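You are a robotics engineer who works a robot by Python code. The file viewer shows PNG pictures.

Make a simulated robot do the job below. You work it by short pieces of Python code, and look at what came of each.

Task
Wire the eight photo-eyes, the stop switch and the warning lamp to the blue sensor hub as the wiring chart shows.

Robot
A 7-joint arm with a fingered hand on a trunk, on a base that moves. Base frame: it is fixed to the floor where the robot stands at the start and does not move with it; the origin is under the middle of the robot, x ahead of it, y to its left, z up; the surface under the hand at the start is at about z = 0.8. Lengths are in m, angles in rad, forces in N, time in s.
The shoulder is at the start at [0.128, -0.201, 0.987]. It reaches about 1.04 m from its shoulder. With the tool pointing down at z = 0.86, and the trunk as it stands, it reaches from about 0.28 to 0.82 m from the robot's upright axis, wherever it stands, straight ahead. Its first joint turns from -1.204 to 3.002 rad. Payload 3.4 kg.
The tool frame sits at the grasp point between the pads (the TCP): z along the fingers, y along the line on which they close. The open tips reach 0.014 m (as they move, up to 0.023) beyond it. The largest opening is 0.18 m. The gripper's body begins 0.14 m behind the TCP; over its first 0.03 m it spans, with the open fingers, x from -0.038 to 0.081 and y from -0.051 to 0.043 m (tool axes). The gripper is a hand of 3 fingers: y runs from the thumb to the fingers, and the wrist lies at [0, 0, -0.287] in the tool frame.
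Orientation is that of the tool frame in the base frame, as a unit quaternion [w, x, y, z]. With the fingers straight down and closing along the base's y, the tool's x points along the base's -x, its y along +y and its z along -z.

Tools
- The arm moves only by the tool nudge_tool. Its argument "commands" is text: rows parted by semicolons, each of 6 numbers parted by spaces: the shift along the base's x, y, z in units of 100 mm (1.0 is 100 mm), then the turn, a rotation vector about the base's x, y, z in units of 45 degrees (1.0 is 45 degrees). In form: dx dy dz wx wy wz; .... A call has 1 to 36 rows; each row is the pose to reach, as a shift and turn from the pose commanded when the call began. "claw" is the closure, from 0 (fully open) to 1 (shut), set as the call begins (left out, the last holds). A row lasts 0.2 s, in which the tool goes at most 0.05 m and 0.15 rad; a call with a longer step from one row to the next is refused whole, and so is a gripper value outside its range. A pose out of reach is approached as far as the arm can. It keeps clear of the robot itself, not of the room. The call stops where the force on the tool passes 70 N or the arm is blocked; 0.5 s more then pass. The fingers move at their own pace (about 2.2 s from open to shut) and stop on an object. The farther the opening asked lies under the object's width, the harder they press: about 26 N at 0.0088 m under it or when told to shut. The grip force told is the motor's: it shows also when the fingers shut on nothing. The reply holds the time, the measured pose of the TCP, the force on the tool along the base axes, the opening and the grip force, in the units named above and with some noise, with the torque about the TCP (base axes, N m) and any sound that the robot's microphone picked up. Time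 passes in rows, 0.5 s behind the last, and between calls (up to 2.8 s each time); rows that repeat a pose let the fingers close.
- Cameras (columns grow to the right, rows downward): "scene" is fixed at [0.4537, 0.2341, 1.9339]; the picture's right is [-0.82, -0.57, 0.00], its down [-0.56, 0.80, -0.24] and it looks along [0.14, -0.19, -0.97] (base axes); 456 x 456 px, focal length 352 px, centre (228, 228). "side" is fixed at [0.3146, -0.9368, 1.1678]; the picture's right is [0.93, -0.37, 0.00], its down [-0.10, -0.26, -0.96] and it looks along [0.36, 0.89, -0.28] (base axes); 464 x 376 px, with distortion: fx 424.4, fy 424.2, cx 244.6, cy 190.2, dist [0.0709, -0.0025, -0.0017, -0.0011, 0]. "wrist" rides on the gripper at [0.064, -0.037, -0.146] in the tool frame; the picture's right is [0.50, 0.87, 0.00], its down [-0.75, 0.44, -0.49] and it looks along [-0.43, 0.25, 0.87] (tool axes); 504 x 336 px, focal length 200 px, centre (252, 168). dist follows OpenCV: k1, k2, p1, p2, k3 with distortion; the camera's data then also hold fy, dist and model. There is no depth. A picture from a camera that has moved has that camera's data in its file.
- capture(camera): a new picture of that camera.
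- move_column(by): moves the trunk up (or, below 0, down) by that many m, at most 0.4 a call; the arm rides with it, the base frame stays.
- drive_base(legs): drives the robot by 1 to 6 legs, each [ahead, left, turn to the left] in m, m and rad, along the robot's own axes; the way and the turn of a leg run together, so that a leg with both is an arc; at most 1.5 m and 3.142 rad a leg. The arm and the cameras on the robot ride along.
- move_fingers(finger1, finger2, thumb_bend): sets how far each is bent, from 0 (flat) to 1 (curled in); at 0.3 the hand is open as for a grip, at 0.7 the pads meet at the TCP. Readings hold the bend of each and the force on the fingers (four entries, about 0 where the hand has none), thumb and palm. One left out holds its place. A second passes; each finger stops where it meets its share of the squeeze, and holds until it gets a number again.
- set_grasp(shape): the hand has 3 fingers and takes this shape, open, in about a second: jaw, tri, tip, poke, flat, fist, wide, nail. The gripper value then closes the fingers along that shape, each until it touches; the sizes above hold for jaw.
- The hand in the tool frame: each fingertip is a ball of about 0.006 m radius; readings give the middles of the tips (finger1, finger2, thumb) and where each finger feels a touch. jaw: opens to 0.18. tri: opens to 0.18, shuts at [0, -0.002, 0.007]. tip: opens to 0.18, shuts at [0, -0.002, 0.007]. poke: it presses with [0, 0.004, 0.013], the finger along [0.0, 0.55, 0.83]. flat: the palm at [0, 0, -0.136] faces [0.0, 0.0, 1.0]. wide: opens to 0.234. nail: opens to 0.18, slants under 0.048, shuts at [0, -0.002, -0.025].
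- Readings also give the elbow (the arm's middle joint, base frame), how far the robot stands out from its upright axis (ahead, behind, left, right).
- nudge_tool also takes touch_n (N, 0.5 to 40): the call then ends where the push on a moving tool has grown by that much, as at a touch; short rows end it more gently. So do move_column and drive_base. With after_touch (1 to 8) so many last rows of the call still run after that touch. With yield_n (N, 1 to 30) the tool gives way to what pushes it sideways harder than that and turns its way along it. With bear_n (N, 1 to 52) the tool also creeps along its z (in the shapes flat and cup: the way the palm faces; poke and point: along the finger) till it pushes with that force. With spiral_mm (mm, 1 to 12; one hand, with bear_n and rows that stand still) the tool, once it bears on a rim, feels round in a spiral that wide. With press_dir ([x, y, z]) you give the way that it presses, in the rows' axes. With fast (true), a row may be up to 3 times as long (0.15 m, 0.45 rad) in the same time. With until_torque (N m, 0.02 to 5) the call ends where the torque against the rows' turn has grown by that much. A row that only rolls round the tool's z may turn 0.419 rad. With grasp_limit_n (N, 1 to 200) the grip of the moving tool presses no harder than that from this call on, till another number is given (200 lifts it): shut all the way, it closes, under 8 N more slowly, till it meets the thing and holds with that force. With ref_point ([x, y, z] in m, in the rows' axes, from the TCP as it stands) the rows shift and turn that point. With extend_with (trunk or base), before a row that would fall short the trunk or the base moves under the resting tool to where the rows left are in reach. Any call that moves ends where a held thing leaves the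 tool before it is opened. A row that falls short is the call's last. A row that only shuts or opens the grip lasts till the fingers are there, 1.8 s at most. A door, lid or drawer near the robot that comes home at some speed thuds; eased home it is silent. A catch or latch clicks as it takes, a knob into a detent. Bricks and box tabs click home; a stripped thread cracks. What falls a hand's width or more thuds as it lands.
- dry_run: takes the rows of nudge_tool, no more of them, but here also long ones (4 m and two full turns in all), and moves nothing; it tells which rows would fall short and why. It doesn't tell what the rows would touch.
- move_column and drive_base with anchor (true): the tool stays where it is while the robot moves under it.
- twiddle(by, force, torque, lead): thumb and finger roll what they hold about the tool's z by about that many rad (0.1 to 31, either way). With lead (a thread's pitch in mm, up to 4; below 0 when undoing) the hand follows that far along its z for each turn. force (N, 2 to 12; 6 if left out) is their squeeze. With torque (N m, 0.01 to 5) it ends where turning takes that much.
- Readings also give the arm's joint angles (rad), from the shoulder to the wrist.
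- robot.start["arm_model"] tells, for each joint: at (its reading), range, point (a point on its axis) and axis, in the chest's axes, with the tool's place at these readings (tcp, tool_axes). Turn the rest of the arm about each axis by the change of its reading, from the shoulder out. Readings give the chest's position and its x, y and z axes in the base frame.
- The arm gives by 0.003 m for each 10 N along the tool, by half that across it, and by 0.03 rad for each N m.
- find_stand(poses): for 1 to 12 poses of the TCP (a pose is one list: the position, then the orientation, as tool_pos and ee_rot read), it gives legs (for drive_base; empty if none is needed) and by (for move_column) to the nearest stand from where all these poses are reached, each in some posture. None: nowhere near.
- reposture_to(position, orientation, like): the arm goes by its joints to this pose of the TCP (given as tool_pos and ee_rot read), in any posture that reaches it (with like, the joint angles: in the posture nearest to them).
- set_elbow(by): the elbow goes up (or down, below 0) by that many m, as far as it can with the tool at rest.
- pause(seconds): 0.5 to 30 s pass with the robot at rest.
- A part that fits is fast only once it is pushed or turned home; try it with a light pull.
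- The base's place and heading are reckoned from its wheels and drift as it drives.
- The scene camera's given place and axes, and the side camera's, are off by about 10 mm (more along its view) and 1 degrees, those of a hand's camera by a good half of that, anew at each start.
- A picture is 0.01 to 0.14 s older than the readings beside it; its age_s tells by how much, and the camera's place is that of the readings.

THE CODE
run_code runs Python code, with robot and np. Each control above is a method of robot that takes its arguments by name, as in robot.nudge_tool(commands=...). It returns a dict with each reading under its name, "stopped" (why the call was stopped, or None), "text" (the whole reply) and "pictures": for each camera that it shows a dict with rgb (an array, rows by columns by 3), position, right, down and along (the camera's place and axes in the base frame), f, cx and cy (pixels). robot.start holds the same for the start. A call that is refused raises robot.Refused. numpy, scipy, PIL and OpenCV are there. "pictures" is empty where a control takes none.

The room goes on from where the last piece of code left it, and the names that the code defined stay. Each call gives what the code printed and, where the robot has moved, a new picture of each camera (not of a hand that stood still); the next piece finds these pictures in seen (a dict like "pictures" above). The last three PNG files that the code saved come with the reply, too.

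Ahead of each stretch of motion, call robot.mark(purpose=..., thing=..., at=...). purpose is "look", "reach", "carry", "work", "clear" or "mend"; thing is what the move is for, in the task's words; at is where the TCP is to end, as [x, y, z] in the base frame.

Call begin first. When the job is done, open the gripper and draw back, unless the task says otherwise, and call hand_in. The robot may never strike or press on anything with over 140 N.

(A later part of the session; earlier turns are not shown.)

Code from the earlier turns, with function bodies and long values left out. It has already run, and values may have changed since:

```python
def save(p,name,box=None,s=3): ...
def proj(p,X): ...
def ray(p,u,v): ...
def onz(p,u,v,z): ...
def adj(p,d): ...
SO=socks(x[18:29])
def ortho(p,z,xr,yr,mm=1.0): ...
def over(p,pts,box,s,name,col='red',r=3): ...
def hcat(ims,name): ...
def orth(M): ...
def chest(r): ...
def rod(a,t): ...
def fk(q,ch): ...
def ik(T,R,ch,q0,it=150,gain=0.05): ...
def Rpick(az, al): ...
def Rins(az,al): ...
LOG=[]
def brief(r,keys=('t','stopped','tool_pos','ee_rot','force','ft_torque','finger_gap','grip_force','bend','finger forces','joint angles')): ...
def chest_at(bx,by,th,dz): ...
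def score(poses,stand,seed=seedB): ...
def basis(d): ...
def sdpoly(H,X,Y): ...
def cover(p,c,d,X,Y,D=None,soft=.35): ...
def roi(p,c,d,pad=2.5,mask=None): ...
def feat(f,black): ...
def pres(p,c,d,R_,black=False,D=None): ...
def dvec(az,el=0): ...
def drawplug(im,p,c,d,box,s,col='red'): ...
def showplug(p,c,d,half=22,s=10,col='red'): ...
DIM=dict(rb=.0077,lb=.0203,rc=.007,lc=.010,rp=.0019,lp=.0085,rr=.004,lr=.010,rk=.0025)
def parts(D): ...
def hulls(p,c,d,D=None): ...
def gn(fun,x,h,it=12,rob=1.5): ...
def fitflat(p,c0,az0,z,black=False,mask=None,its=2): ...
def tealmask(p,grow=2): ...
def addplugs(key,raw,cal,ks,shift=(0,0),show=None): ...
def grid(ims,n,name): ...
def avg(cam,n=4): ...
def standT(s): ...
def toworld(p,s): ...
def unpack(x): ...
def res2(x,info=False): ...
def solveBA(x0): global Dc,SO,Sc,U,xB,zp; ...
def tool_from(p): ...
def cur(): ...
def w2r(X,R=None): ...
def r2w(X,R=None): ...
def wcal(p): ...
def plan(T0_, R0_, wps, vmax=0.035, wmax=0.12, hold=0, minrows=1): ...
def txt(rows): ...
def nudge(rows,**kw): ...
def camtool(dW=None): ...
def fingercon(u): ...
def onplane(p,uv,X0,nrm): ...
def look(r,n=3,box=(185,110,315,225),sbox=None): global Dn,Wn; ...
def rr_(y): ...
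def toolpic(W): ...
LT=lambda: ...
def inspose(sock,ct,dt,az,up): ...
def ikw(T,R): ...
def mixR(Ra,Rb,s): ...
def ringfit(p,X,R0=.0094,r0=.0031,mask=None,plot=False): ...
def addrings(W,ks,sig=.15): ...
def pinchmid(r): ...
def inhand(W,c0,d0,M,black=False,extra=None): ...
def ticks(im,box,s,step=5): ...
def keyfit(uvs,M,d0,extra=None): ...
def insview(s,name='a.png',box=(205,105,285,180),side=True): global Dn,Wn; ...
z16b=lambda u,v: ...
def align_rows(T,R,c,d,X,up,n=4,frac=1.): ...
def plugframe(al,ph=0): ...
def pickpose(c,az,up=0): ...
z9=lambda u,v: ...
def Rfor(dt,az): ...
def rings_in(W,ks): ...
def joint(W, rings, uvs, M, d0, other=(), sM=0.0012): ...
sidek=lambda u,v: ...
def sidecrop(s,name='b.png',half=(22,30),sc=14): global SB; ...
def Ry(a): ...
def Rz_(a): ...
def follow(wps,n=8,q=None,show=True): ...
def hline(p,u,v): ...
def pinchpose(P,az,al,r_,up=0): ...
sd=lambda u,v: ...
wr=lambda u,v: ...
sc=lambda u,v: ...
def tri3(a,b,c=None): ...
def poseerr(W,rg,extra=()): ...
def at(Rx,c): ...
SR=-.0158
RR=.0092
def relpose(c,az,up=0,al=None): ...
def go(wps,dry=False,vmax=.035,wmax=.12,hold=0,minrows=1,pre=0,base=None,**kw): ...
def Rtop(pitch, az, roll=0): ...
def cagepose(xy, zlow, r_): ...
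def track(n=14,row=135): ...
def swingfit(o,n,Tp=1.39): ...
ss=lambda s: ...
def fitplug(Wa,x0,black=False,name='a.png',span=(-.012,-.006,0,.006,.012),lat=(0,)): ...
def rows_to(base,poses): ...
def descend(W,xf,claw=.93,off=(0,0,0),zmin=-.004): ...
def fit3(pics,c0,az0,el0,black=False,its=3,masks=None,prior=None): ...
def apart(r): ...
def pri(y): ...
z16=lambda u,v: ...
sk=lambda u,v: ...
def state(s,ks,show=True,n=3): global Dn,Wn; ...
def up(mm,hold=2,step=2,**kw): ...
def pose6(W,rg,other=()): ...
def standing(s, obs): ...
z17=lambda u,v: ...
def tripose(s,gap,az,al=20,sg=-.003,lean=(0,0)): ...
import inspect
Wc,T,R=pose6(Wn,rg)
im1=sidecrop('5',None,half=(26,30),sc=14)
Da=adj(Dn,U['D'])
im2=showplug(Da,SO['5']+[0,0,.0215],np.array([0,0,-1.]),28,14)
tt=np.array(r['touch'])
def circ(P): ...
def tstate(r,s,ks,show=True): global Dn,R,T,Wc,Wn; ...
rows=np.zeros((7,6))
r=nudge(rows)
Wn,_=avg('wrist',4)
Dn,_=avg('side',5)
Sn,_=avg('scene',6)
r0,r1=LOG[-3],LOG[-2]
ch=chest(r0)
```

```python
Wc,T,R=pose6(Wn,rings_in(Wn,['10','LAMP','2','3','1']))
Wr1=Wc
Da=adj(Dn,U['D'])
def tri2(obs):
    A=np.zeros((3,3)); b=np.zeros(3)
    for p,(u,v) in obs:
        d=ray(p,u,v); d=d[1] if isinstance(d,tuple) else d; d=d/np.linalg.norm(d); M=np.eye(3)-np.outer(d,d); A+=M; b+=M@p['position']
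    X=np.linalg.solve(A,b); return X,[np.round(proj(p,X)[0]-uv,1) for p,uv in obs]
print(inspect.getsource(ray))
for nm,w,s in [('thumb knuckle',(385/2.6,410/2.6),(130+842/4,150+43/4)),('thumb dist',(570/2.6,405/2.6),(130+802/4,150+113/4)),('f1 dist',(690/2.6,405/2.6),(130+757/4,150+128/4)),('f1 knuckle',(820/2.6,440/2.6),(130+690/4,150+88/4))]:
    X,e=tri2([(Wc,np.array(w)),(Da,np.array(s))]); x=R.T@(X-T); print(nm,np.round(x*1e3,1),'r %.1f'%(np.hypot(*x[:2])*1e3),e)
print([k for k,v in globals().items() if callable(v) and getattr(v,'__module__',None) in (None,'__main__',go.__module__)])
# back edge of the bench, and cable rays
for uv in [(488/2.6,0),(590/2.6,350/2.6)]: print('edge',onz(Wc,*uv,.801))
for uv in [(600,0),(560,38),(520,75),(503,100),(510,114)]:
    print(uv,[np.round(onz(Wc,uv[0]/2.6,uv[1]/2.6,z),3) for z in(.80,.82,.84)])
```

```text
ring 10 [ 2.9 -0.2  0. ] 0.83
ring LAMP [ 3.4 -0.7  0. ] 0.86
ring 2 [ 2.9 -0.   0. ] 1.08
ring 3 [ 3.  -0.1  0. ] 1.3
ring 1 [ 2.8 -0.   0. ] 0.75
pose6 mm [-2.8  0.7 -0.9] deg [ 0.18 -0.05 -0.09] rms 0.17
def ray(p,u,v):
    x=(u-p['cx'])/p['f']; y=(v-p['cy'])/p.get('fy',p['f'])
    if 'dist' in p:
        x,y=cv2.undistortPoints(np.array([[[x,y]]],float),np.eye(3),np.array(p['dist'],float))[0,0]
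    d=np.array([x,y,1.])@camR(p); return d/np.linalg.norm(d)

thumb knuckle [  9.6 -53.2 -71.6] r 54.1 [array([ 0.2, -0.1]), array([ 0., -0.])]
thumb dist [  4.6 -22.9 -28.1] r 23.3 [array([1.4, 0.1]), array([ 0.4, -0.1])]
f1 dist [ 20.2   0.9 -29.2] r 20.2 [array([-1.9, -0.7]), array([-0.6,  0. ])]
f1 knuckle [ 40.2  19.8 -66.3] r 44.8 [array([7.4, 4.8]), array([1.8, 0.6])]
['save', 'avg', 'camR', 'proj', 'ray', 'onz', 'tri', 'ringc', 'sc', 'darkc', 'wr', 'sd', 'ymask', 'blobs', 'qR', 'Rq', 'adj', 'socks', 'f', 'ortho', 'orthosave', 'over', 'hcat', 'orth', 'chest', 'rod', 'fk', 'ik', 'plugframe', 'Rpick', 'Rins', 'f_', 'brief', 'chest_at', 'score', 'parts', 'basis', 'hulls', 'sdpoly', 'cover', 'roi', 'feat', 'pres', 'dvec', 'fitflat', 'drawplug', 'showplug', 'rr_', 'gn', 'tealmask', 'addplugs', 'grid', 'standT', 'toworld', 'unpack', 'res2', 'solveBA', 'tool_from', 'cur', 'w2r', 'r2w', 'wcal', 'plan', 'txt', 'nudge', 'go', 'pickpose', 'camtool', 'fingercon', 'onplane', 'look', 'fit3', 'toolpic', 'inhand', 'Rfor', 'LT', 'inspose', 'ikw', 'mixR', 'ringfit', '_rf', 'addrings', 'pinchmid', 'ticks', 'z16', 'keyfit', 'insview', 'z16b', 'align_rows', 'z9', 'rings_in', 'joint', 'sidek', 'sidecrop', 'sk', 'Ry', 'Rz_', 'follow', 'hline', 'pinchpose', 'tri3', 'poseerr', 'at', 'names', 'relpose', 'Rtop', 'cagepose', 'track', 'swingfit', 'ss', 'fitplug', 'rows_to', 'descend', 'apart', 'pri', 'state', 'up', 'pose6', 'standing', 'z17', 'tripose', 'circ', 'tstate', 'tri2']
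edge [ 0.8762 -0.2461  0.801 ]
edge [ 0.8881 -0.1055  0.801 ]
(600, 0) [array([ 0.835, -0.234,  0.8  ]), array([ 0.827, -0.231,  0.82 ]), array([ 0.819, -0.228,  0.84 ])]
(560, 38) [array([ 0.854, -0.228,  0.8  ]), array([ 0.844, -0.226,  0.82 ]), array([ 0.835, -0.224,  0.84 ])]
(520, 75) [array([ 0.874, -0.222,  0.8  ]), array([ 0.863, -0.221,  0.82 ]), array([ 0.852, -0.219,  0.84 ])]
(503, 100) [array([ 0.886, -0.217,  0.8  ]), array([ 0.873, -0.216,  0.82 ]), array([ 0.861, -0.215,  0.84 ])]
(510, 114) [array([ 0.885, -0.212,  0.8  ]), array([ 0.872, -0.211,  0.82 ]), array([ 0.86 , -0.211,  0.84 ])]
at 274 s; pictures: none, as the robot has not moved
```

```python
YAW=-.091; EX=np.array([np.cos(YAW),np.sin(YAW),0]); EY=np.array([-np.sin(YAW),np.cos(YAW),0])
FD=[np.array([.866,.5,0]),np.array([-.866,.5,0]),np.array([0,-1.,0])]
def handpts(rs):
    P=[]
    for e,r_ in zip(FD,rs):
        tip=e*r_+[0,0,.007]; dj=e*(.021+.85*r_)+[0,0,-.027-.1*r_]; kn=e*(.050+.35*r_)+[0,0,-.066-.05*r_]; ba=e*.035+[0,0,-.15]
        for a,b,ra,rb,n in[(tip,dj,.0065,.007,7),(dj,kn,.007,.009,7),(kn,ba,.011,.012,8)]:
            for s in np.linspace(0,1,n): P.append(np.r_[a+(b-a)*s,ra+(rb-ra)*s])
    for z in np.linspace(-.16,-.30,8): P.append([0,0,z,.052])
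    P.append([.064,-.037,-.16,.024]); P.append([.058,-.033,-.185,.024])
    return np.array(P)
def boxd(X,c,h):
    L=np.c_[(X-c)@EX,(X-c)@EY,X[:,2]-c[2]]; q=np.abs(L)-h
    return np.linalg.norm(np.maximum(q,0),axis=1)+np.minimum(q.max(1),0)
BOX={'chart':(np.r_[(SO['LAMP']+EX*.050+EY*.15)[:2],1.13],np.array([.007,.335,.135])),
     'hub':(np.r_[((SO['3']+SO['8'])/2)[:2],.834],np.array([.05,.115,.0335])),
     'bench':(np.array([.64,0,.785]),np.array([.256,.49,.016]))}
for k in ['A','B','C','D','STOP','LAMP','E','F','G','H']: BOX[k]=(np.r_[(SO[k]-EX*.012)[:2],.834],np.array([.027,.024,.0335]))
PLUGGED=[]
def clear(T,R,rs,skip=()):
    P=handpts(rs); X=T+P[:,:3]@R.T; o={}
    for k,(c,h) in BOX.items():
        if k in skip: continue
        d=boxd(X,c,h)-P[:,3]; o[k]=(round(d.min()*1e3),int(d.argmin()))
    for k in PLUGGED:
        if k in skip: continue
        d=np.hypot(np.linalg.norm(X[:,:2]-SO[k][:2],axis=1),np.maximum(X[:,2]-SO[k][2]-.042,0))-.008-P[:,3]; o['plug'+k]=(round(d.min()*1e3),int(d.argmin()))
    return sorted(o.items(),key=lambda kv:kv[1][0])[:4]
def corners(k):
    c,h=BOX[k]; return [c+EX*h[0]*a+EY*h[1]*b+np.array([0,0,h[2]*g]) for a in(-1,1) for b in(-1,1) for g in(-1,1)]
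Dg=dict(Da); 
pts=sum([corners(k) for k in('chart','hub','LAMP','E','H','bench')],[])+list(T+handpts([.003]*3)[:,:3]@R.T)
over(Da,pts,(100,0,464,376),3,'b.png')
def Rlean(al,az,roll=0): return Rfor(plugframe(np.radians(al))[:,2],az)@Rz_(np.radians(roll))
for al in(35,45,55):
  for roll in(-30,30):
    Rc=Rlean(al,.15,roll); print(al,roll,clear(np.array([.865,-.22,.815])-Rc[:,2]*.007,Rc,[.022]*3),clear(np.array([.885,-.22,.90])-Rc[:,2]*.007,Rc,[.004]*3)[:1])
```

```text
35 -30 [('E', (-9, 16)), ('bench', (-5, 0)), ('LAMP', (1, 5)), ('hub', (23, 33))] [('chart', (-17, 61))]
35 30 [('E', (-8, 16)), ('bench', (-5, 0)), ('LAMP', (0, 5)), ('hub', (24, 33))] [('chart', (-16, 61))]
45 -30 [('E', (-10, 16)), ('bench', (-8, 0)), ('LAMP', (1, 5)), ('F', (22, 74))] [('chart', (-2, 60))]
45 30 [('E', (-10, 16)), ('bench', (-8, 0)), ('LAMP', (0, 5)), ('F', (22, 74))] [('chart', (-1, 60))]
55 -30 [('bench', (-11, 0)), ('E', (-10, 15)), ('LAMP', (-4, 33)), ('F', (15, 74))] [('chart', (14, 60))]
55 30 [('bench', (-11, 0)), ('E', (-9, 15)), ('LAMP', (-3, 33)), ('F', (15, 74))] [('chart', (14, 60))]
at 274 s; pictures: b.png
```

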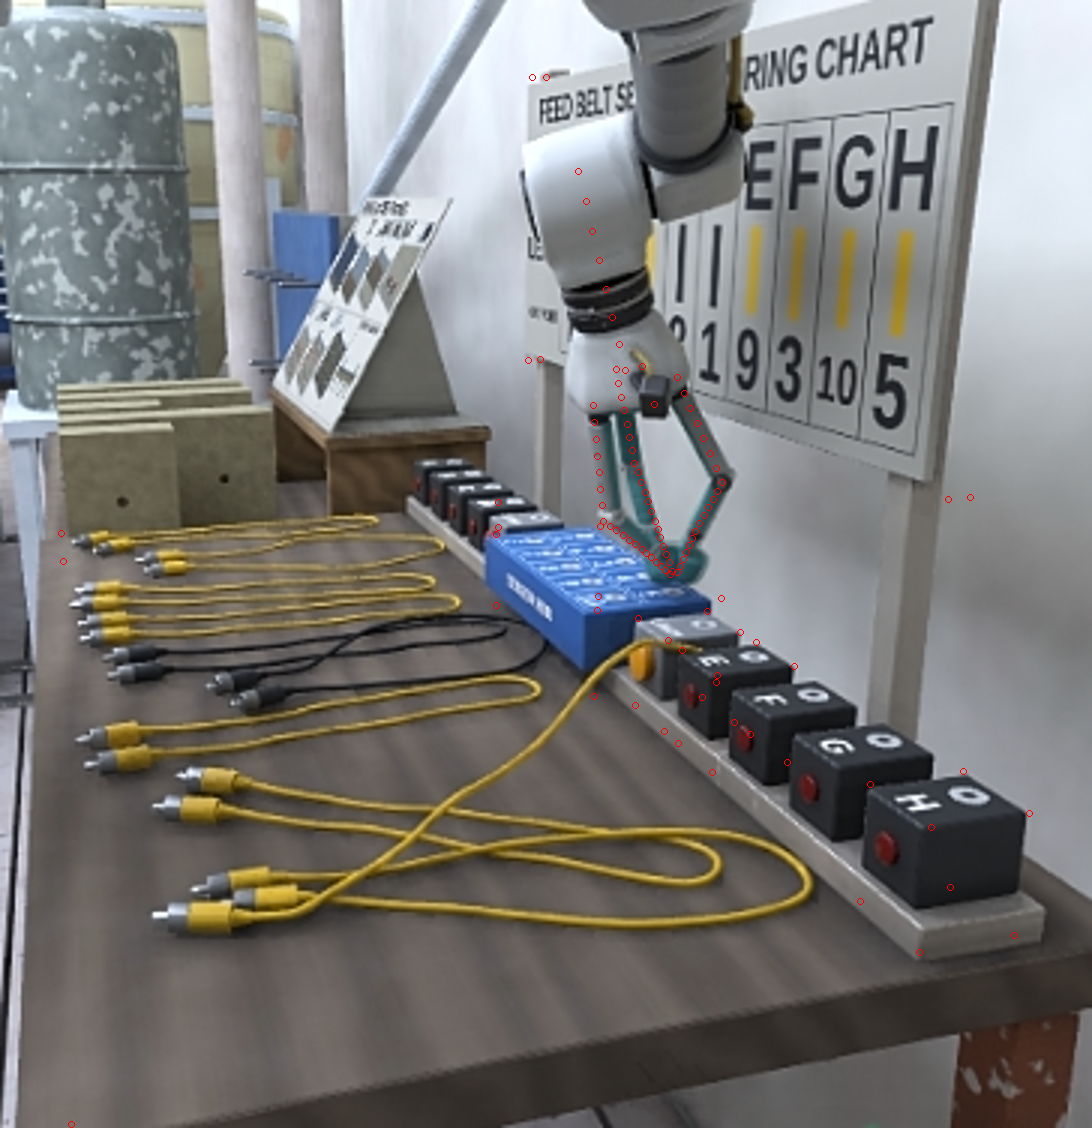

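```python
Sa=adj(Sn,U['S'])
def polytri(pa,A,pb,B,n=30):
    B=np.array(B,float); Bs=np.concatenate([np.linspace(a,b,n,endpoint=False) for a,b in zip(B[:-1],B[1:])]); out=[]
    for uv in A:
        best=min(((np.abs(np.concatenate(e)).sum(),X) for X,e in(tri2([(pa,np.array(uv)),(pb,b)]) for b in Bs)),key=lambda t:t[0]); out.append(best[1]); print(np.round(best[1],3),round(best[0],1))
    return np.array(out)
A=np.array([(320,483),(380,488),(440,484),(490,497),(530,515),(570,545),(620,565)])/6+(170,60)
B=np.array([(810,265),(760,257),(730,262),(700,278),(670,305),(640,345),(610,382),(560,415),(500,455),(450,500)])/4+(130,150)
CB=polytri(Sa,A,Da,B,12)
print(np.round(Rc,2))
```

```text
[ 0.781 -0.227  0.864] 2.2
[ 0.751 -0.241  0.874] 0.0
[ 0.723 -0.258  0.884] 0.3
[ 0.696 -0.267  0.883] 0.2
[ 0.673 -0.275  0.874] 0.2
[ 0.649 -0.282  0.853] 0.0
[ 0.62  -0.293  0.843] 0.0
[[-0.42 -0.41  0.81]
 [-0.56  0.82  0.12]
 [-0.71 -0.4  -0.57]]
at 274 s; pictures: none, as the robot has not moved
```

```python
Pc=np.array([.738,-.249,.879]); Rc=Rlean(25,0.)
Tc=Pc-[0,0,.016]-Rc[:,2]*.007
print(clear(Tc,Rc,[.028]*3))
wps=[(T+[-.008,-.005,.03],R),(Tc+[0,.02,.062],Rc),(Tc+[0,0,.05],Rc)]
follow(wps)
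robot.mark(purpose='mend',thing='yellow lead hanging behind the bench',at=list(map(float,w2r(Tc))))
r=go(wps,claw=.76,grasp_limit_n=12); brief(r); print(r['fingertips'])
Wn,_=avg('wrist',4); Wc,T,R=pose6(Wn,rings_in(Wn,['10','LAMP','E','F','5','9'])); Wr2=Wc
Dn,_=avg('side',4); Da=adj(Dn,U['D'])
over(Wc,list(CB)+[Pc],(100,20,400,280),4,'a.png'); over(Da,list(CB)+[Pc],(250,130,400,280),6,'b.png')
```

```text
[('E', (1, 44)), ('LAMP', (10, 22)), ('F', (25, 45)), ('bench', (44, 0))]
[ 0.813 -0.128  0.92 ] [ 1.62  0.58 -1.69  1.58 -1.81  1.2   1.86] e 0.000 worst 0.64 elbow [ 0.55 -0.47  1.25]
[ 0.735 -0.229  0.931] [ 1.62  0.88 -1.68  1.99 -2.    1.3   2.23] e 0.000 worst 0.52 elbow [ 0.48 -0.56  1.25]
[ 0.735 -0.249  0.919] [ 1.57  0.94 -1.65  2.   -2.03  1.28  2.19] e 0.000 worst 0.52 elbow [ 0.47 -0.57  1.24]
rows 7 miss mm [-1.6 -0.4 -1.1] deg [-0.1 -0.1  0.1]
t=277.8; stopped=None; tool_pos=[0.7326, -0.2511, 0.9182]; ee_rot=[0.21, -0.253, 0.943, -0.057]; force=[0.8, 0.2, 0.5]; ft_torque=[0.02, -0.01, 0.04]; finger_gap=0.0413; grip_force=0.1; bend=[0.6, 0.6, 0.61]; finger forces=[0.0, 0.0, 0.0, 0.0, 0.1, 0.0]; joint angles=[1.979, 0.813, -2.155, 2.002, -1.918, 1.031, 2.346]
[[0.024, 0.0137, 0.0089], [-0.0236, 0.0143, 0.0072], [-0.0001, -0.0279, 0.0085]]
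ring 10 [ 1.1 -1.3  0. ] 0.85
ring F [ 1.9 -0.9  0. ] 0.99
ring 9 [ 0.9 -1.5  0. ] 1.36
pose6 mm [-1.6  0.9  0.1] deg [ 0.11  0.02 -0.1 ] rms 0.12
at 278 s; pictures: scene, wrist, side, a.png, b.png
```

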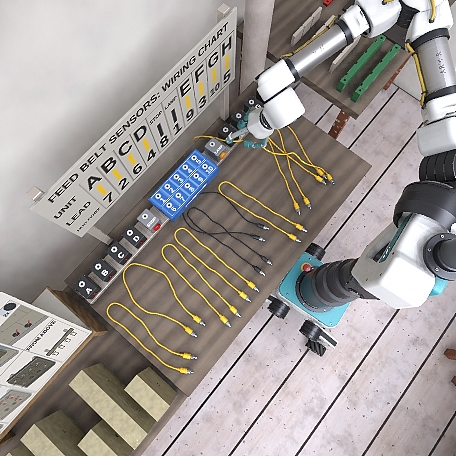

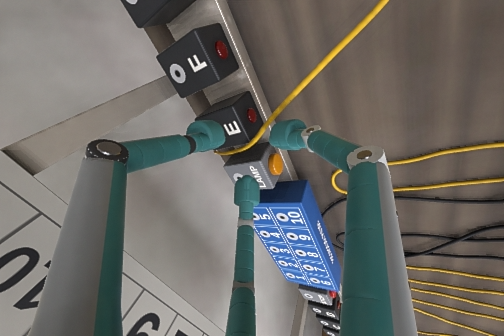

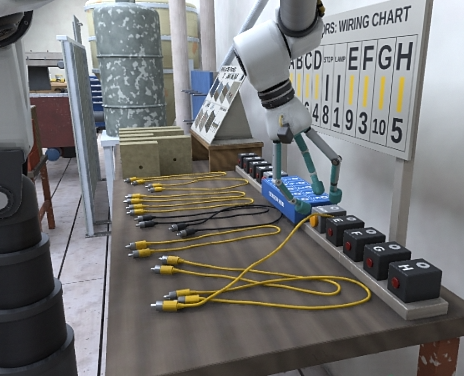

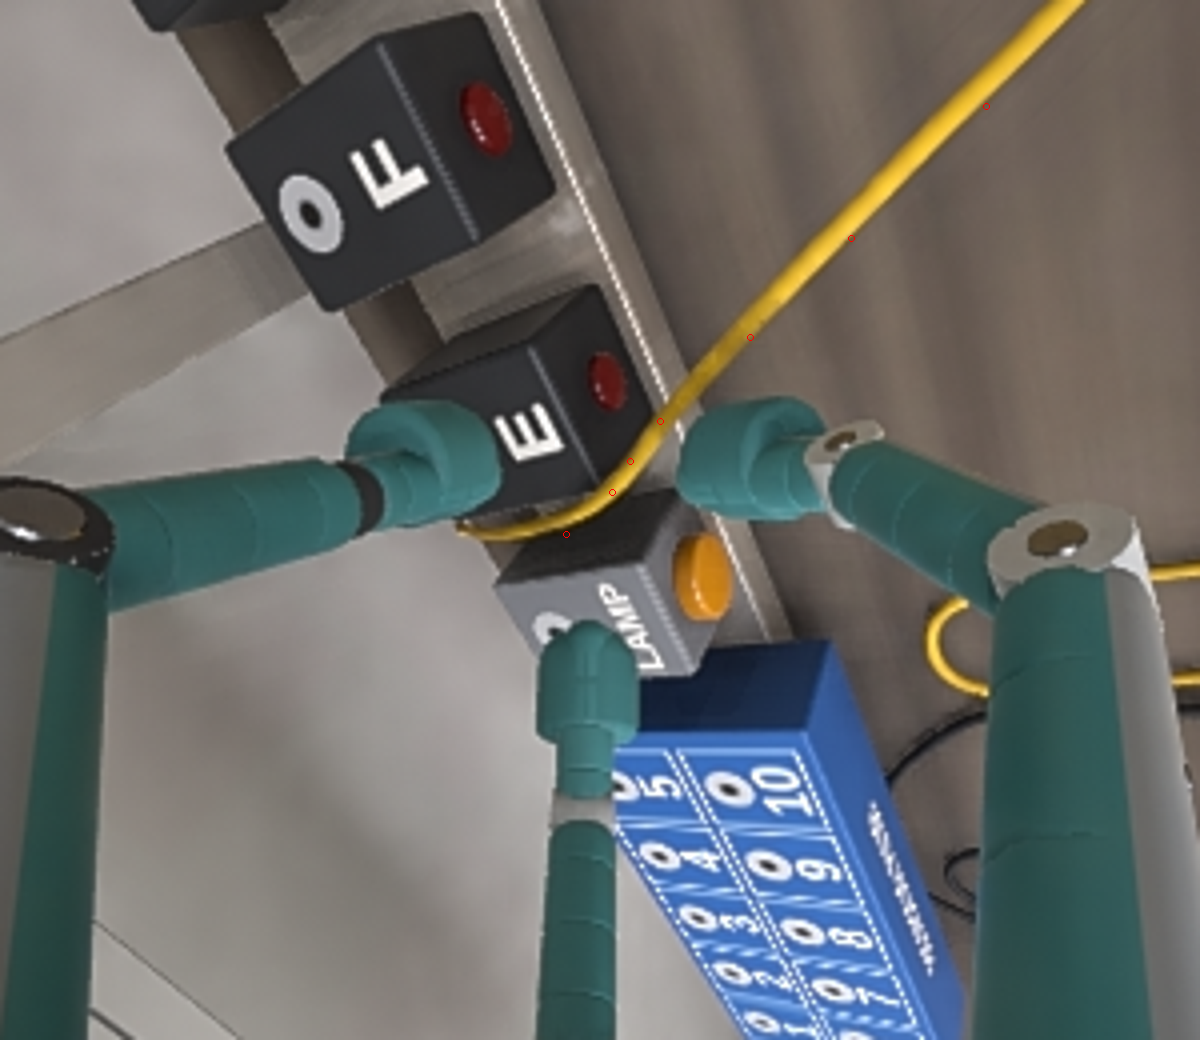

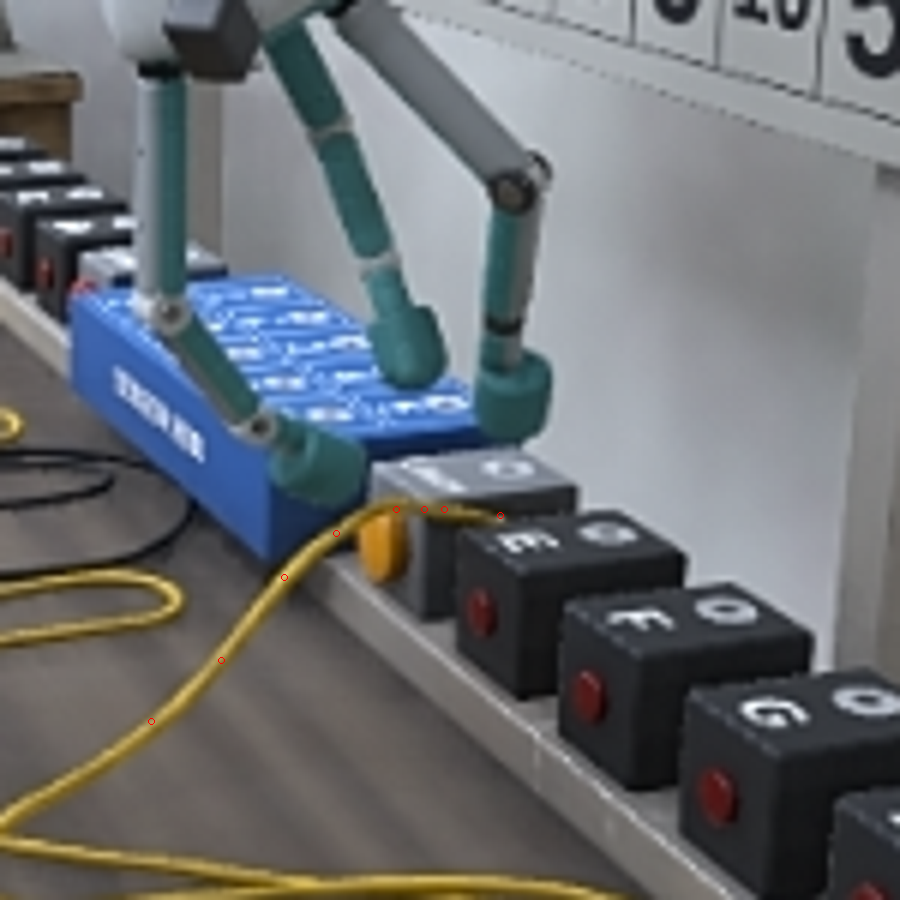

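```python
Pc=np.array([.731,-.253,.881]); Tc=Pc-[0,0,.017]-Rc[:,2]*.007; print(clear(Tc,Rc,[.028]*3))
r=go([(Tc,Rc)],base=(T,R),vmax=.02); brief(r,('t','force','tool_pos'))
r=nudge(np.zeros((1,6)),claw=1,grasp_limit_n=12); print(r['text'][:600])
wps=[(Tc+[.01,.003,.04],Rc),(np.array([.805,-.23,.965]),Rc)]
print(clear(*wps[0],[.005]*3),clear(np.array([.81,-.23,1.1]),Rc,[.005]*3))
r=go(wps,vmax=.025); brief(r); print(r['fingertips'])
Wn,_=avg('wrist',2); save(Wn,'a.png',None,2.4); Dn,_=avg('side',3); save(Dn,'b.png',(130,60,464,376),3.4)
```

```text
[('E', (8, 44)), ('LAMP', (18, 22)), ('F', (24, 45)), ('bench', (45, 0))]
rows 4 miss mm [ 1.3 -0.2  0.6] deg [-0.1 -0.   0. ]
t=279.1; force=[0.3, 0.0, 0.0]; tool_pos=[0.7285, -0.2549, 0.8709]
t: 281.0
tool_pos: [0.7285, -0.2551, 0.8711]
ee_rot: [0.209, -0.252, 0.943, -0.057]
force: [0.4, 0.2, -0.4]
mean force: [0.06, -0.02, 0.16]
ft_torque: [-0.01, -0.01, 0.02]
finger_gap: 0.0
grip_force: 6.8
shape: jaw
bend: [0.7, 0.69, 0.7]
finger forces: [0.0, 0.1, 0.1, 0.1, 0.0, 0.0]
fingertips: [[0.0049, 0.0039, 0.0096], [-0.0061, 0.0045, 0.0094], [0.0006, -0.0031, 0.0083]]
joint angles: [1.883, 0.798, -2.178, 1.979, -2.025, 0.983, 2.403]
elbow: [0.4947, -0.5404, 1.314]
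joints allow a turn about the tool's z of: [0.698, -5.585]
trunk travel left (down, up): [-0.355, 0.187]
robot x, y, heading:
[('E', (35, 44)), ('LAMP', (46, 22)), ('F', (58, 44)), ('bench', (94, 0))] [('chart', (22, 44)), ('LAMP', (218, 0)), ('E', (218, 0)), ('F', (232, 0))]
rows 7 miss mm [-3.1 -0.5  1. ] deg [-0.2  0.2 -0.3]
t=283.1; stopped=None; tool_pos=[0.8011, -0.2323, 0.966]; ee_rot=[0.207, -0.25, 0.944, -0.058]; force=[-0.3, -0.7, -0.4]; ft_torque=[0.01, 0.03, 0.01]; finger_gap=0.0; grip_force=11.2; bend=[0.7, 0.7, 0.7]; finger forces=[0.0, 0.0, 0.0, 0.0, 0.1, 0.0]; joint angles=[1.998, 0.712, -2.094, 1.763, -1.73, 1.045, 2.157]
[[0.0037, 0.0038, 0.0082], [-0.0047, 0.0041, 0.0083], [-0.0003, -0.0025, 0.0063]]
at 283 s; pictures: scene, wrist, side, a.png, b.png
```

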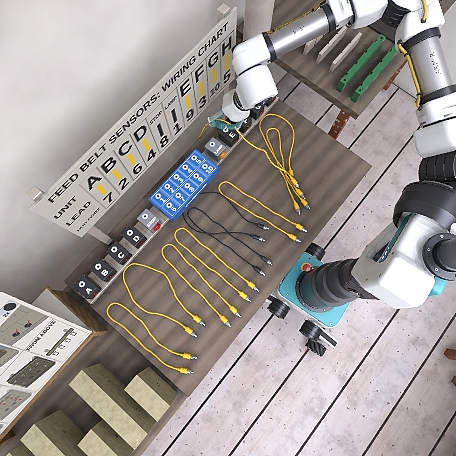

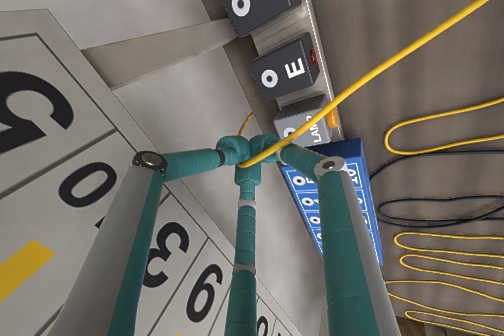

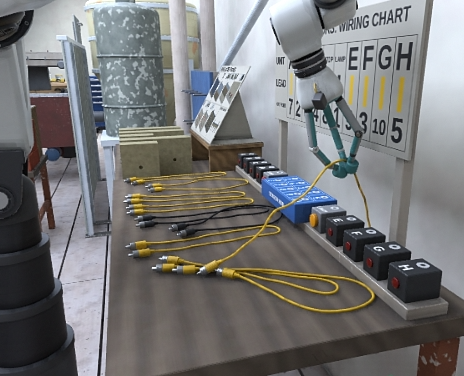

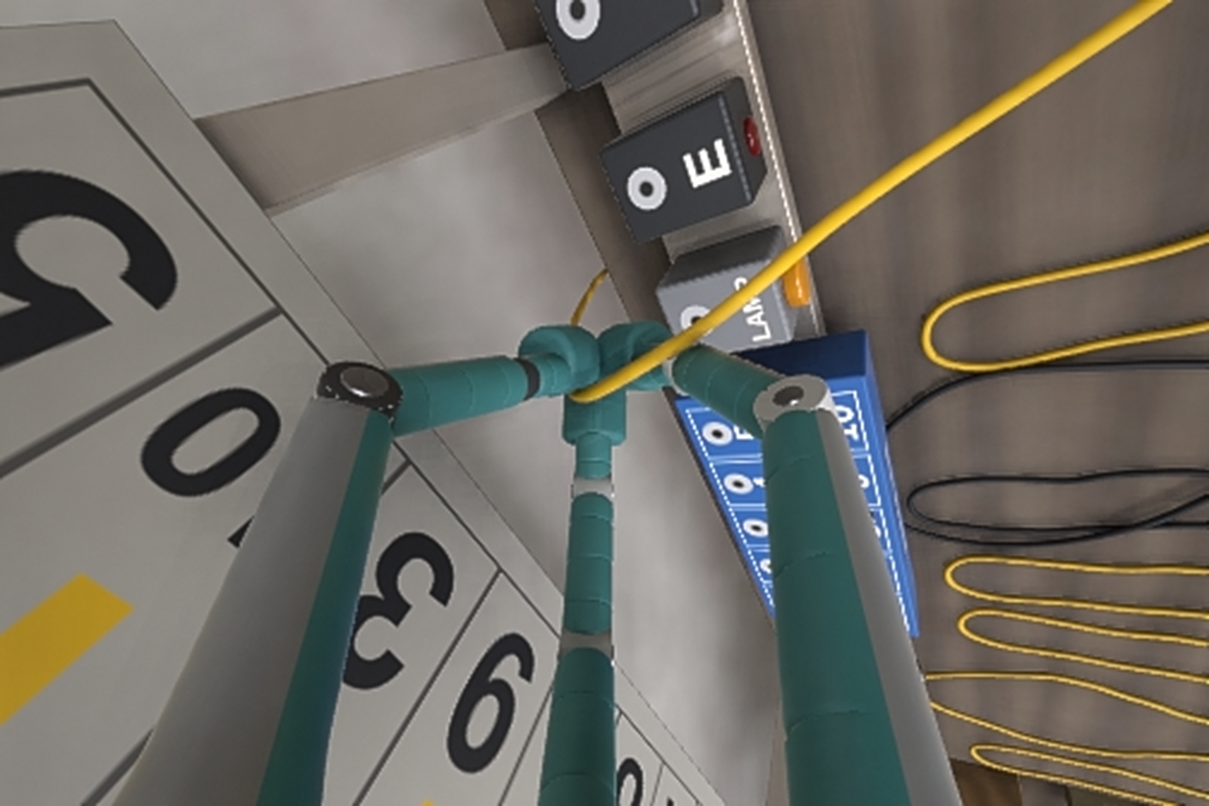

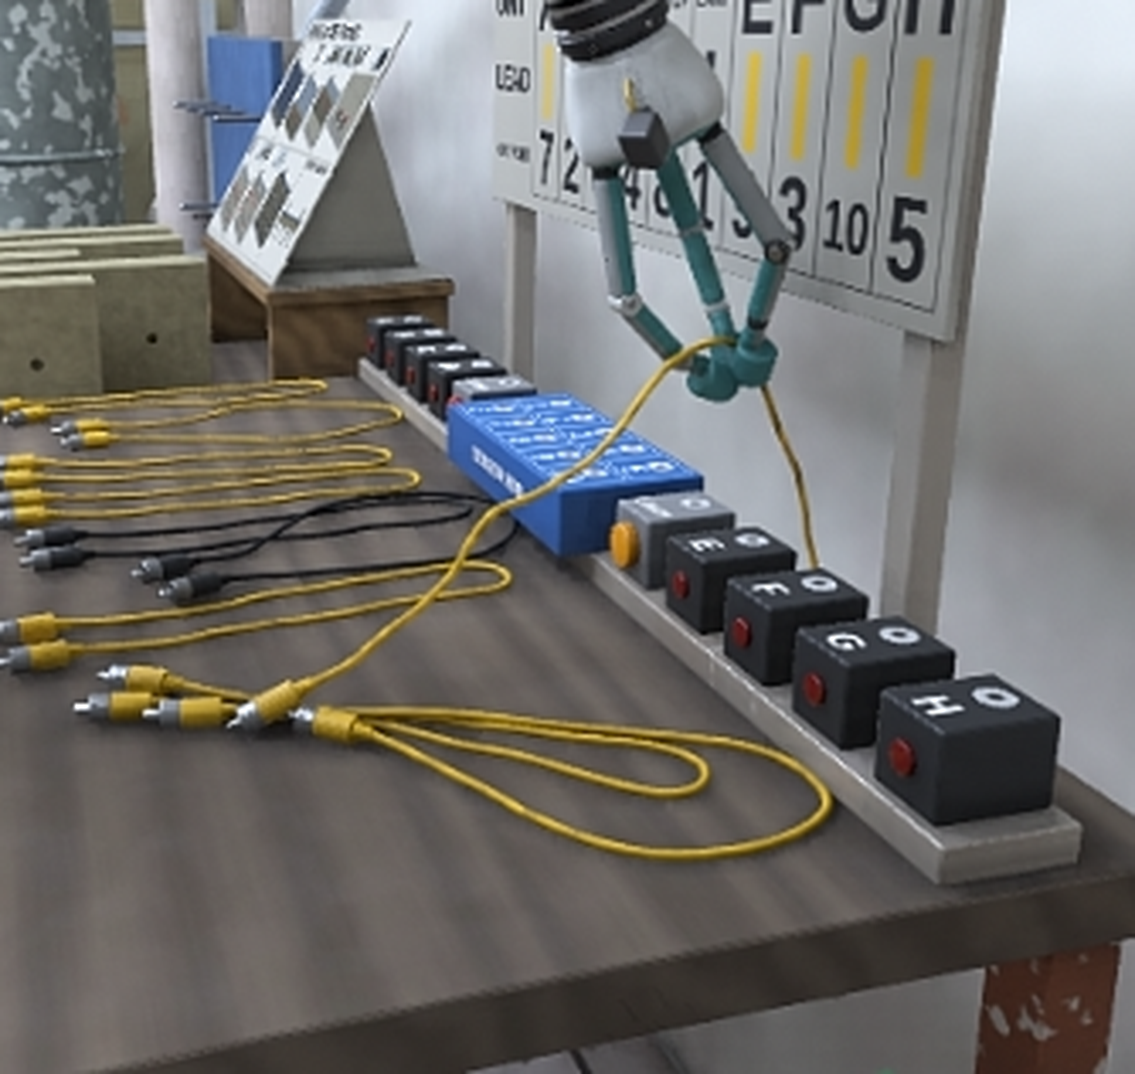

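```python
wps=[(np.array([.808,-.23,1.075]),Rc)]
r=go(wps,vmax=.012,touch_n=4); brief(r); print(r['fingertips'])
Wn,_=avg('wrist',2); save(Wn,'a.png',None,2.4); Dn,_=avg('side',3); save(Dn,'b.png',(130,60,464,376),3.4)
```

```text
rows 11 miss mm [ -2.    0.1 -21.3] deg [0.  0.2 0.3]
t=287.8; stopped=stopped in row 10: the force on the tool changed by as much as was asked; the commanded pose now lies on the row's line, as far along as the tool got; tool_pos=[0.8052, -0.2317, 1.0537]; ee_rot=[0.208, -0.254, 0.943, -0.055]; force=[0.3, -0.2, -0.9]; ft_torque=[0.0, 0.01, 0.01]; finger_gap=0.0; grip_force=12.7; bend=[0.7, 0.7, 0.7]; finger forces=[0.1, 0.0, 0.0, 0.0, 0.0, 0.1]; joint angles=[2.11, 0.737, -2.026, 1.74, -1.592, 1.161, 2.044]
[[0.0034, 0.0042, 0.0084], [-0.0047, 0.0041, 0.0083], [-0.0001, -0.0028, 0.0086]]
at 288 s; pictures: scene, wrist, side, a.png, b.png
```

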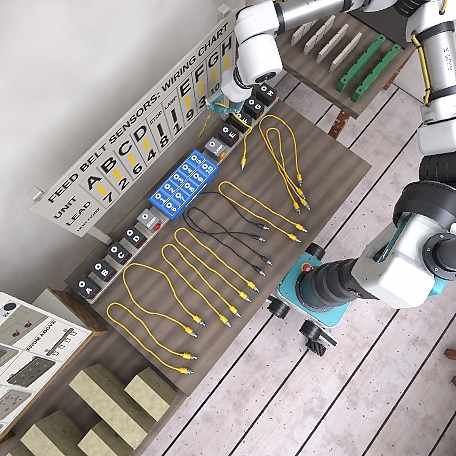

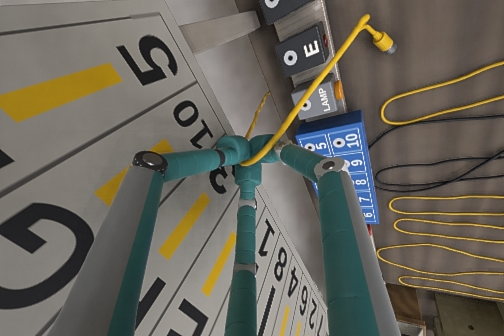

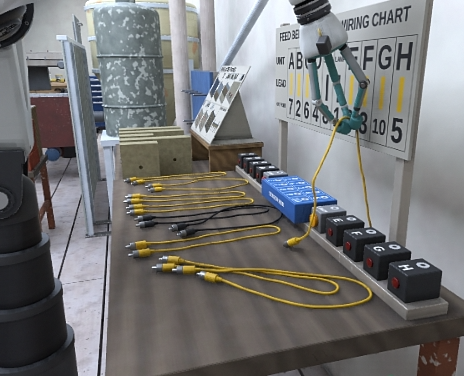

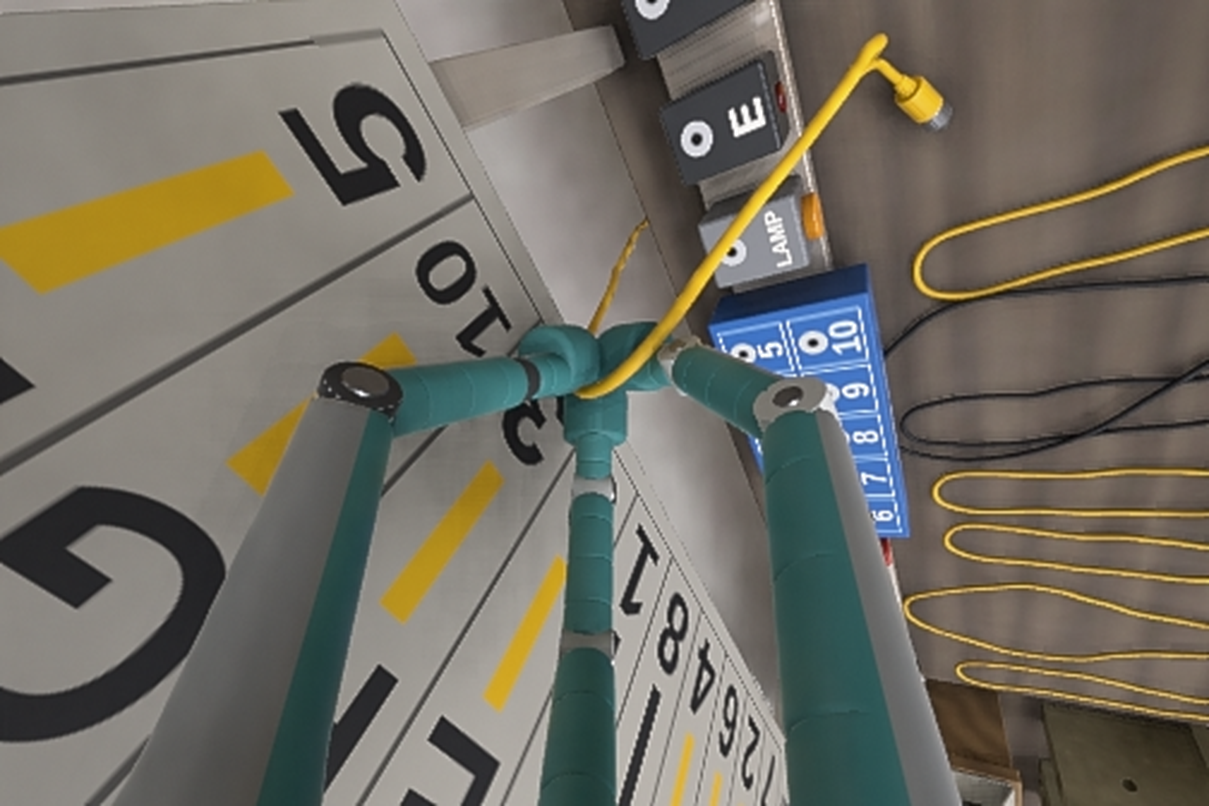

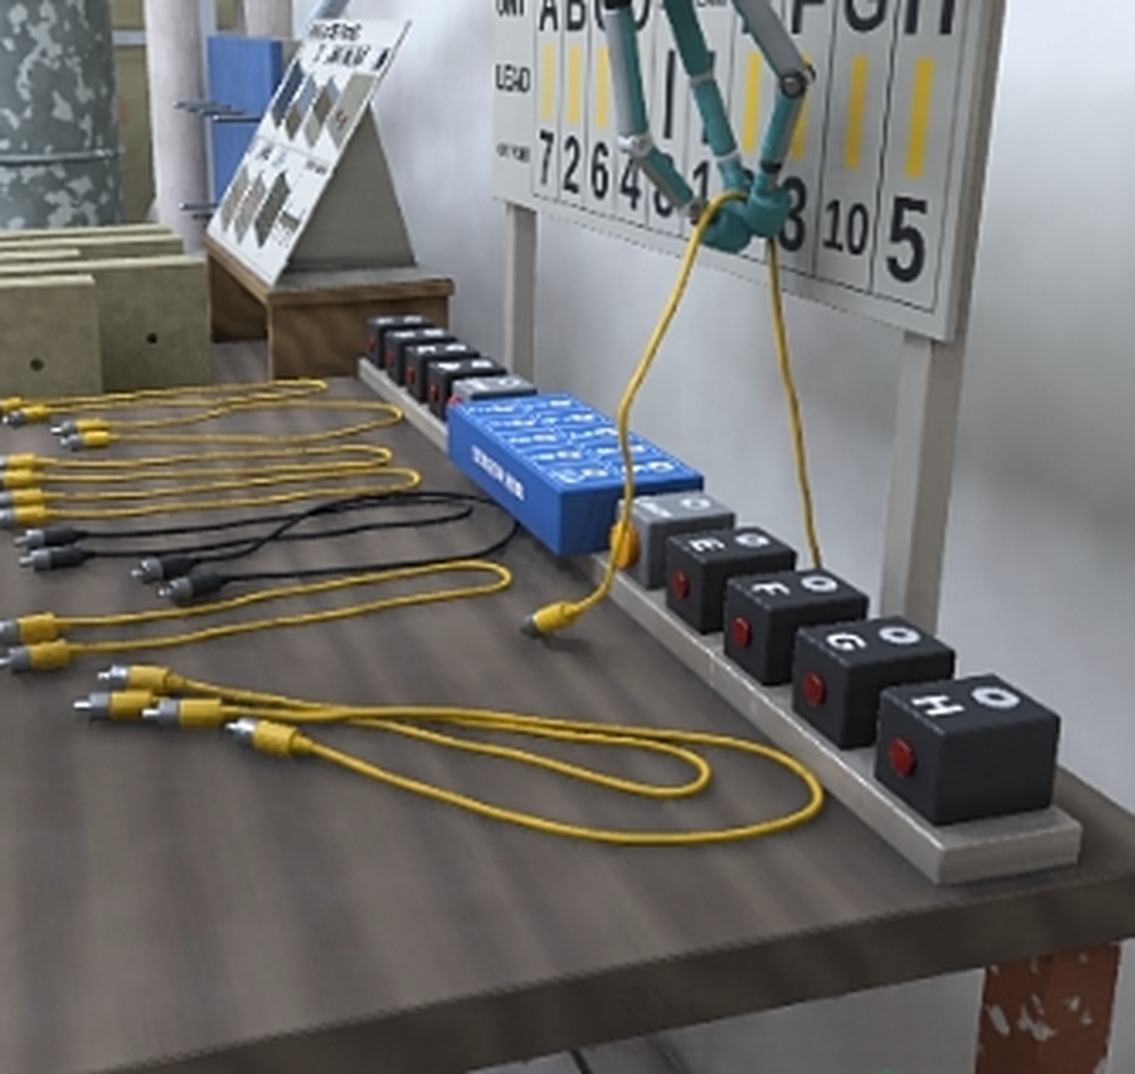

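```python
wps=[(np.array([.818,-.11,1.065]),Rc),(np.array([.83,.04,1.055]),Rlean(25,.15))]
for w in wps: print(clear(*w,[.005]*3)[:1])
follow(wps); go(wps,dry=True)
r=go(wps,vmax=.014,touch_n=10); brief(r); print(r['fingertips'])
Wn,_=avg('wrist',1); save(Wn,'a.png',None,2.4); Dn,_=avg('side',1); save(Dn,'b.png',(130,60,464,376),3.4)
```

```text
[('chart', (25, 44))]
[('chart', (22, 58))]
[ 0.818 -0.11   1.065] [ 1.91  0.5  -1.74  1.59 -1.69  1.35  2.16] e 0.000 worst 0.66 elbow [ 0.55 -0.44  1.35]
[0.83  0.04  1.055] [ 1.86  0.17 -1.71  1.32 -1.68  1.31  2.08] e 0.000 worst 0.57 elbow [ 0.59 -0.31  1.34]
10 every row is in reach
rows 21 miss mm [-1.2 -0.1  0.1] deg [-0.3  0.1 -0.4]
t=299.2; stopped=None; tool_pos=[0.8285, 0.038, 1.0551]; ee_rot=[0.211, -0.319, 0.923, -0.043]; force=[-0.3, -0.4, -0.9]; ft_torque=[0.02, 0.0, 0.0]; finger_gap=0.0; grip_force=12.0; bend=[0.7, 0.7, 0.7]; finger forces=[0.0, 0.1, 0.1, 0.0, 0.1, 0.1]; joint angles=[1.99, 0.131, -1.897, 1.326, -1.517, 1.187, 2.108]
[[0.0034, 0.0042, 0.0084], [-0.004, 0.0036, 0.0078], [-0.0001, -0.0028, 0.0086]]
at 300 s; pictures: scene, wrist, side, a.png, b.png
```

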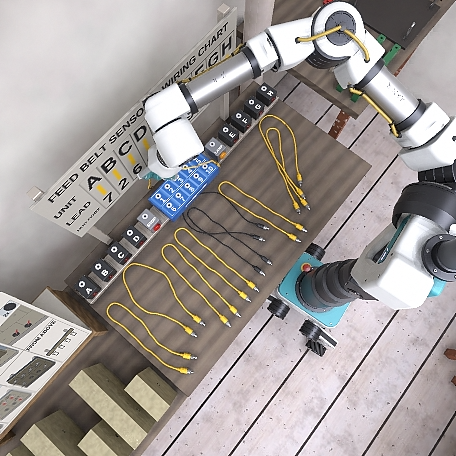

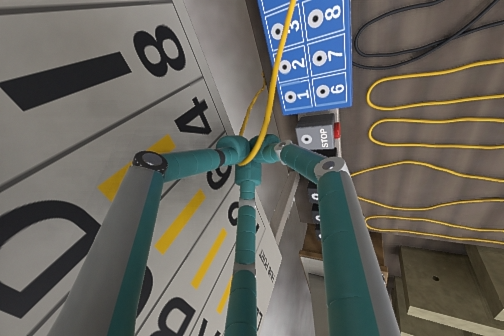

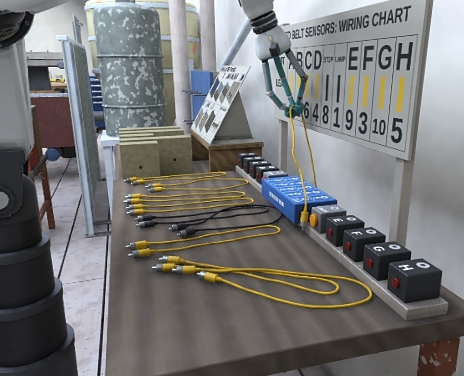

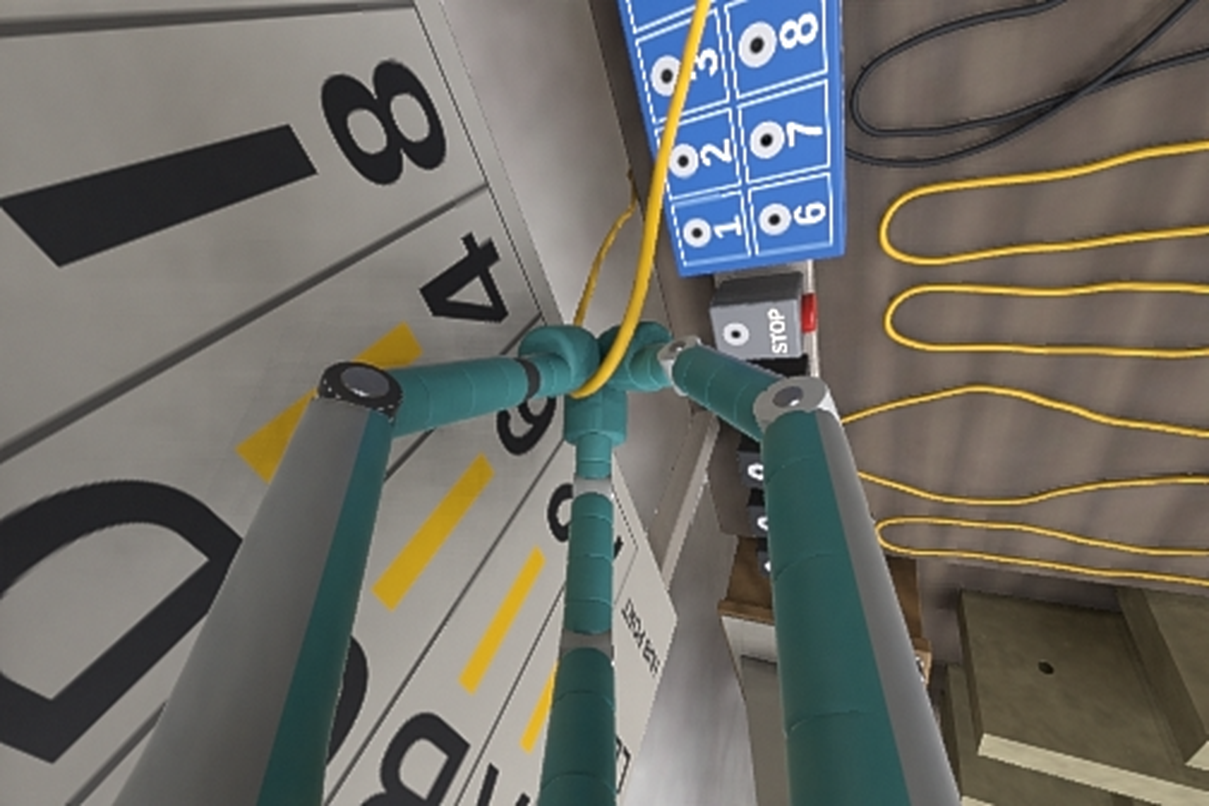

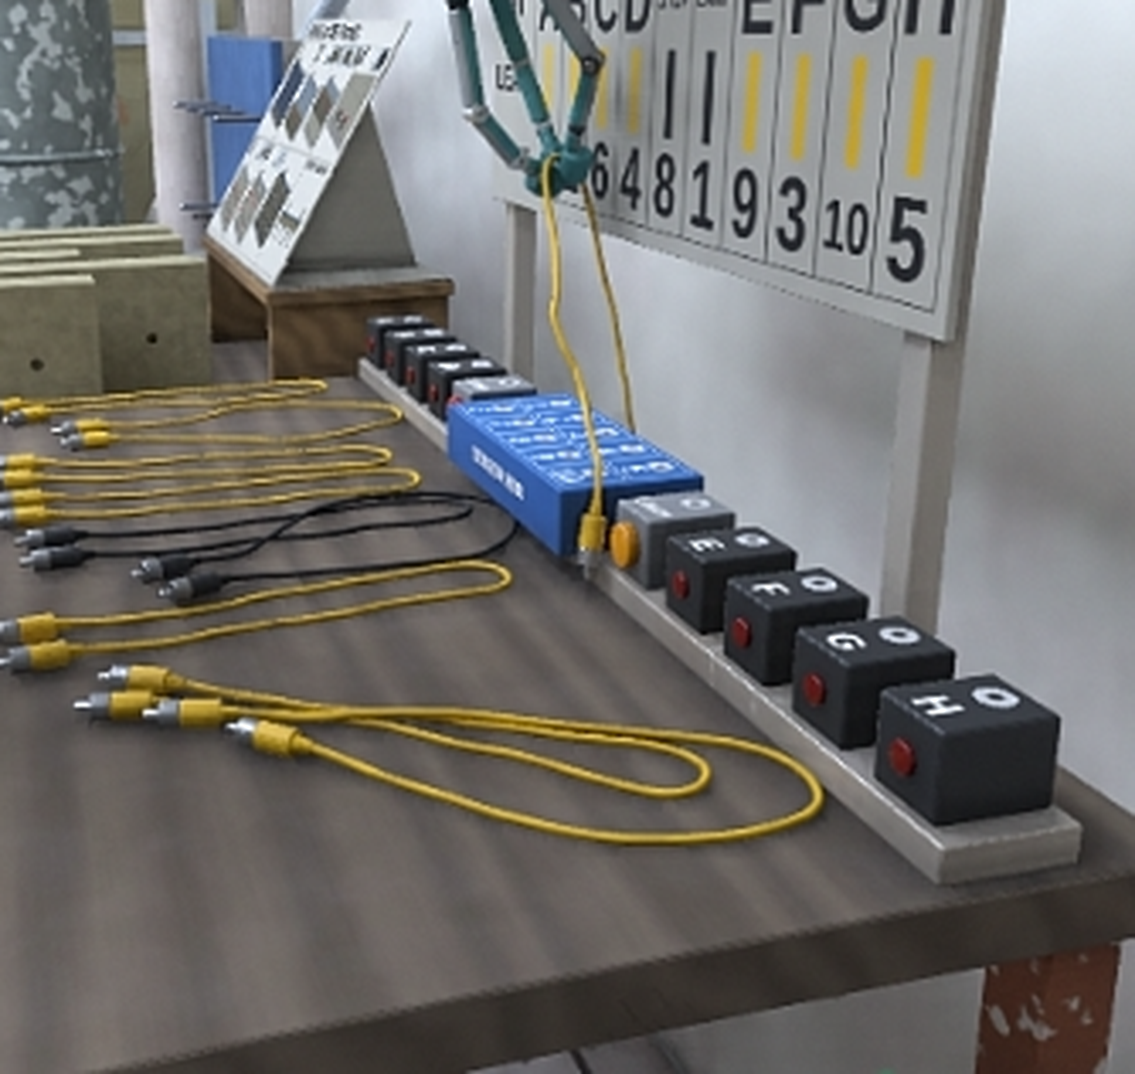

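```python
wps=[(np.array([.82,-.10,1.15]),Rc)]
print(clear(*wps[0],[.005]*3)[:1]); go(wps,dry=True)
r=go(wps,vmax=.014,touch_n=10); brief(r); print(r['fingertips'])
Wn,_=avg('wrist',1); save(Wn,'a.png',None,2.4); Dn,_=avg('side',1); save(Dn,'b.png',(130,20,464,336),3.4)
```

```text
[('chart', (24, 44))]
7 every row is in reach
rows 14 miss mm [ 0.4 -0.8 -0.2] deg [-0.2 -0.3  0.2]
t=306.9; stopped=None; tool_pos=[0.8199, -0.1027, 1.1498]; ee_rot=[0.211, -0.254, 0.942, -0.058]; force=[-0.1, -0.1, 0.2]; ft_torque=[0.05, -0.02, -0.01]; finger_gap=0.0; grip_force=12.4; bend=[0.7, 0.7, 0.7]; finger forces=[0.0, 0.0, 0.1, 0.0, 0.1, 0.0]; joint angles=[2.155, 0.431, -1.885, 1.508, -1.456, 1.312, 2.091]
[[0.0034, 0.0042, 0.0084], [-0.004, 0.0036, 0.0078], [-0.0001, -0.0028, 0.0086]]
at 308 s; pictures: scene, wrist, side, a.png, b.png
```

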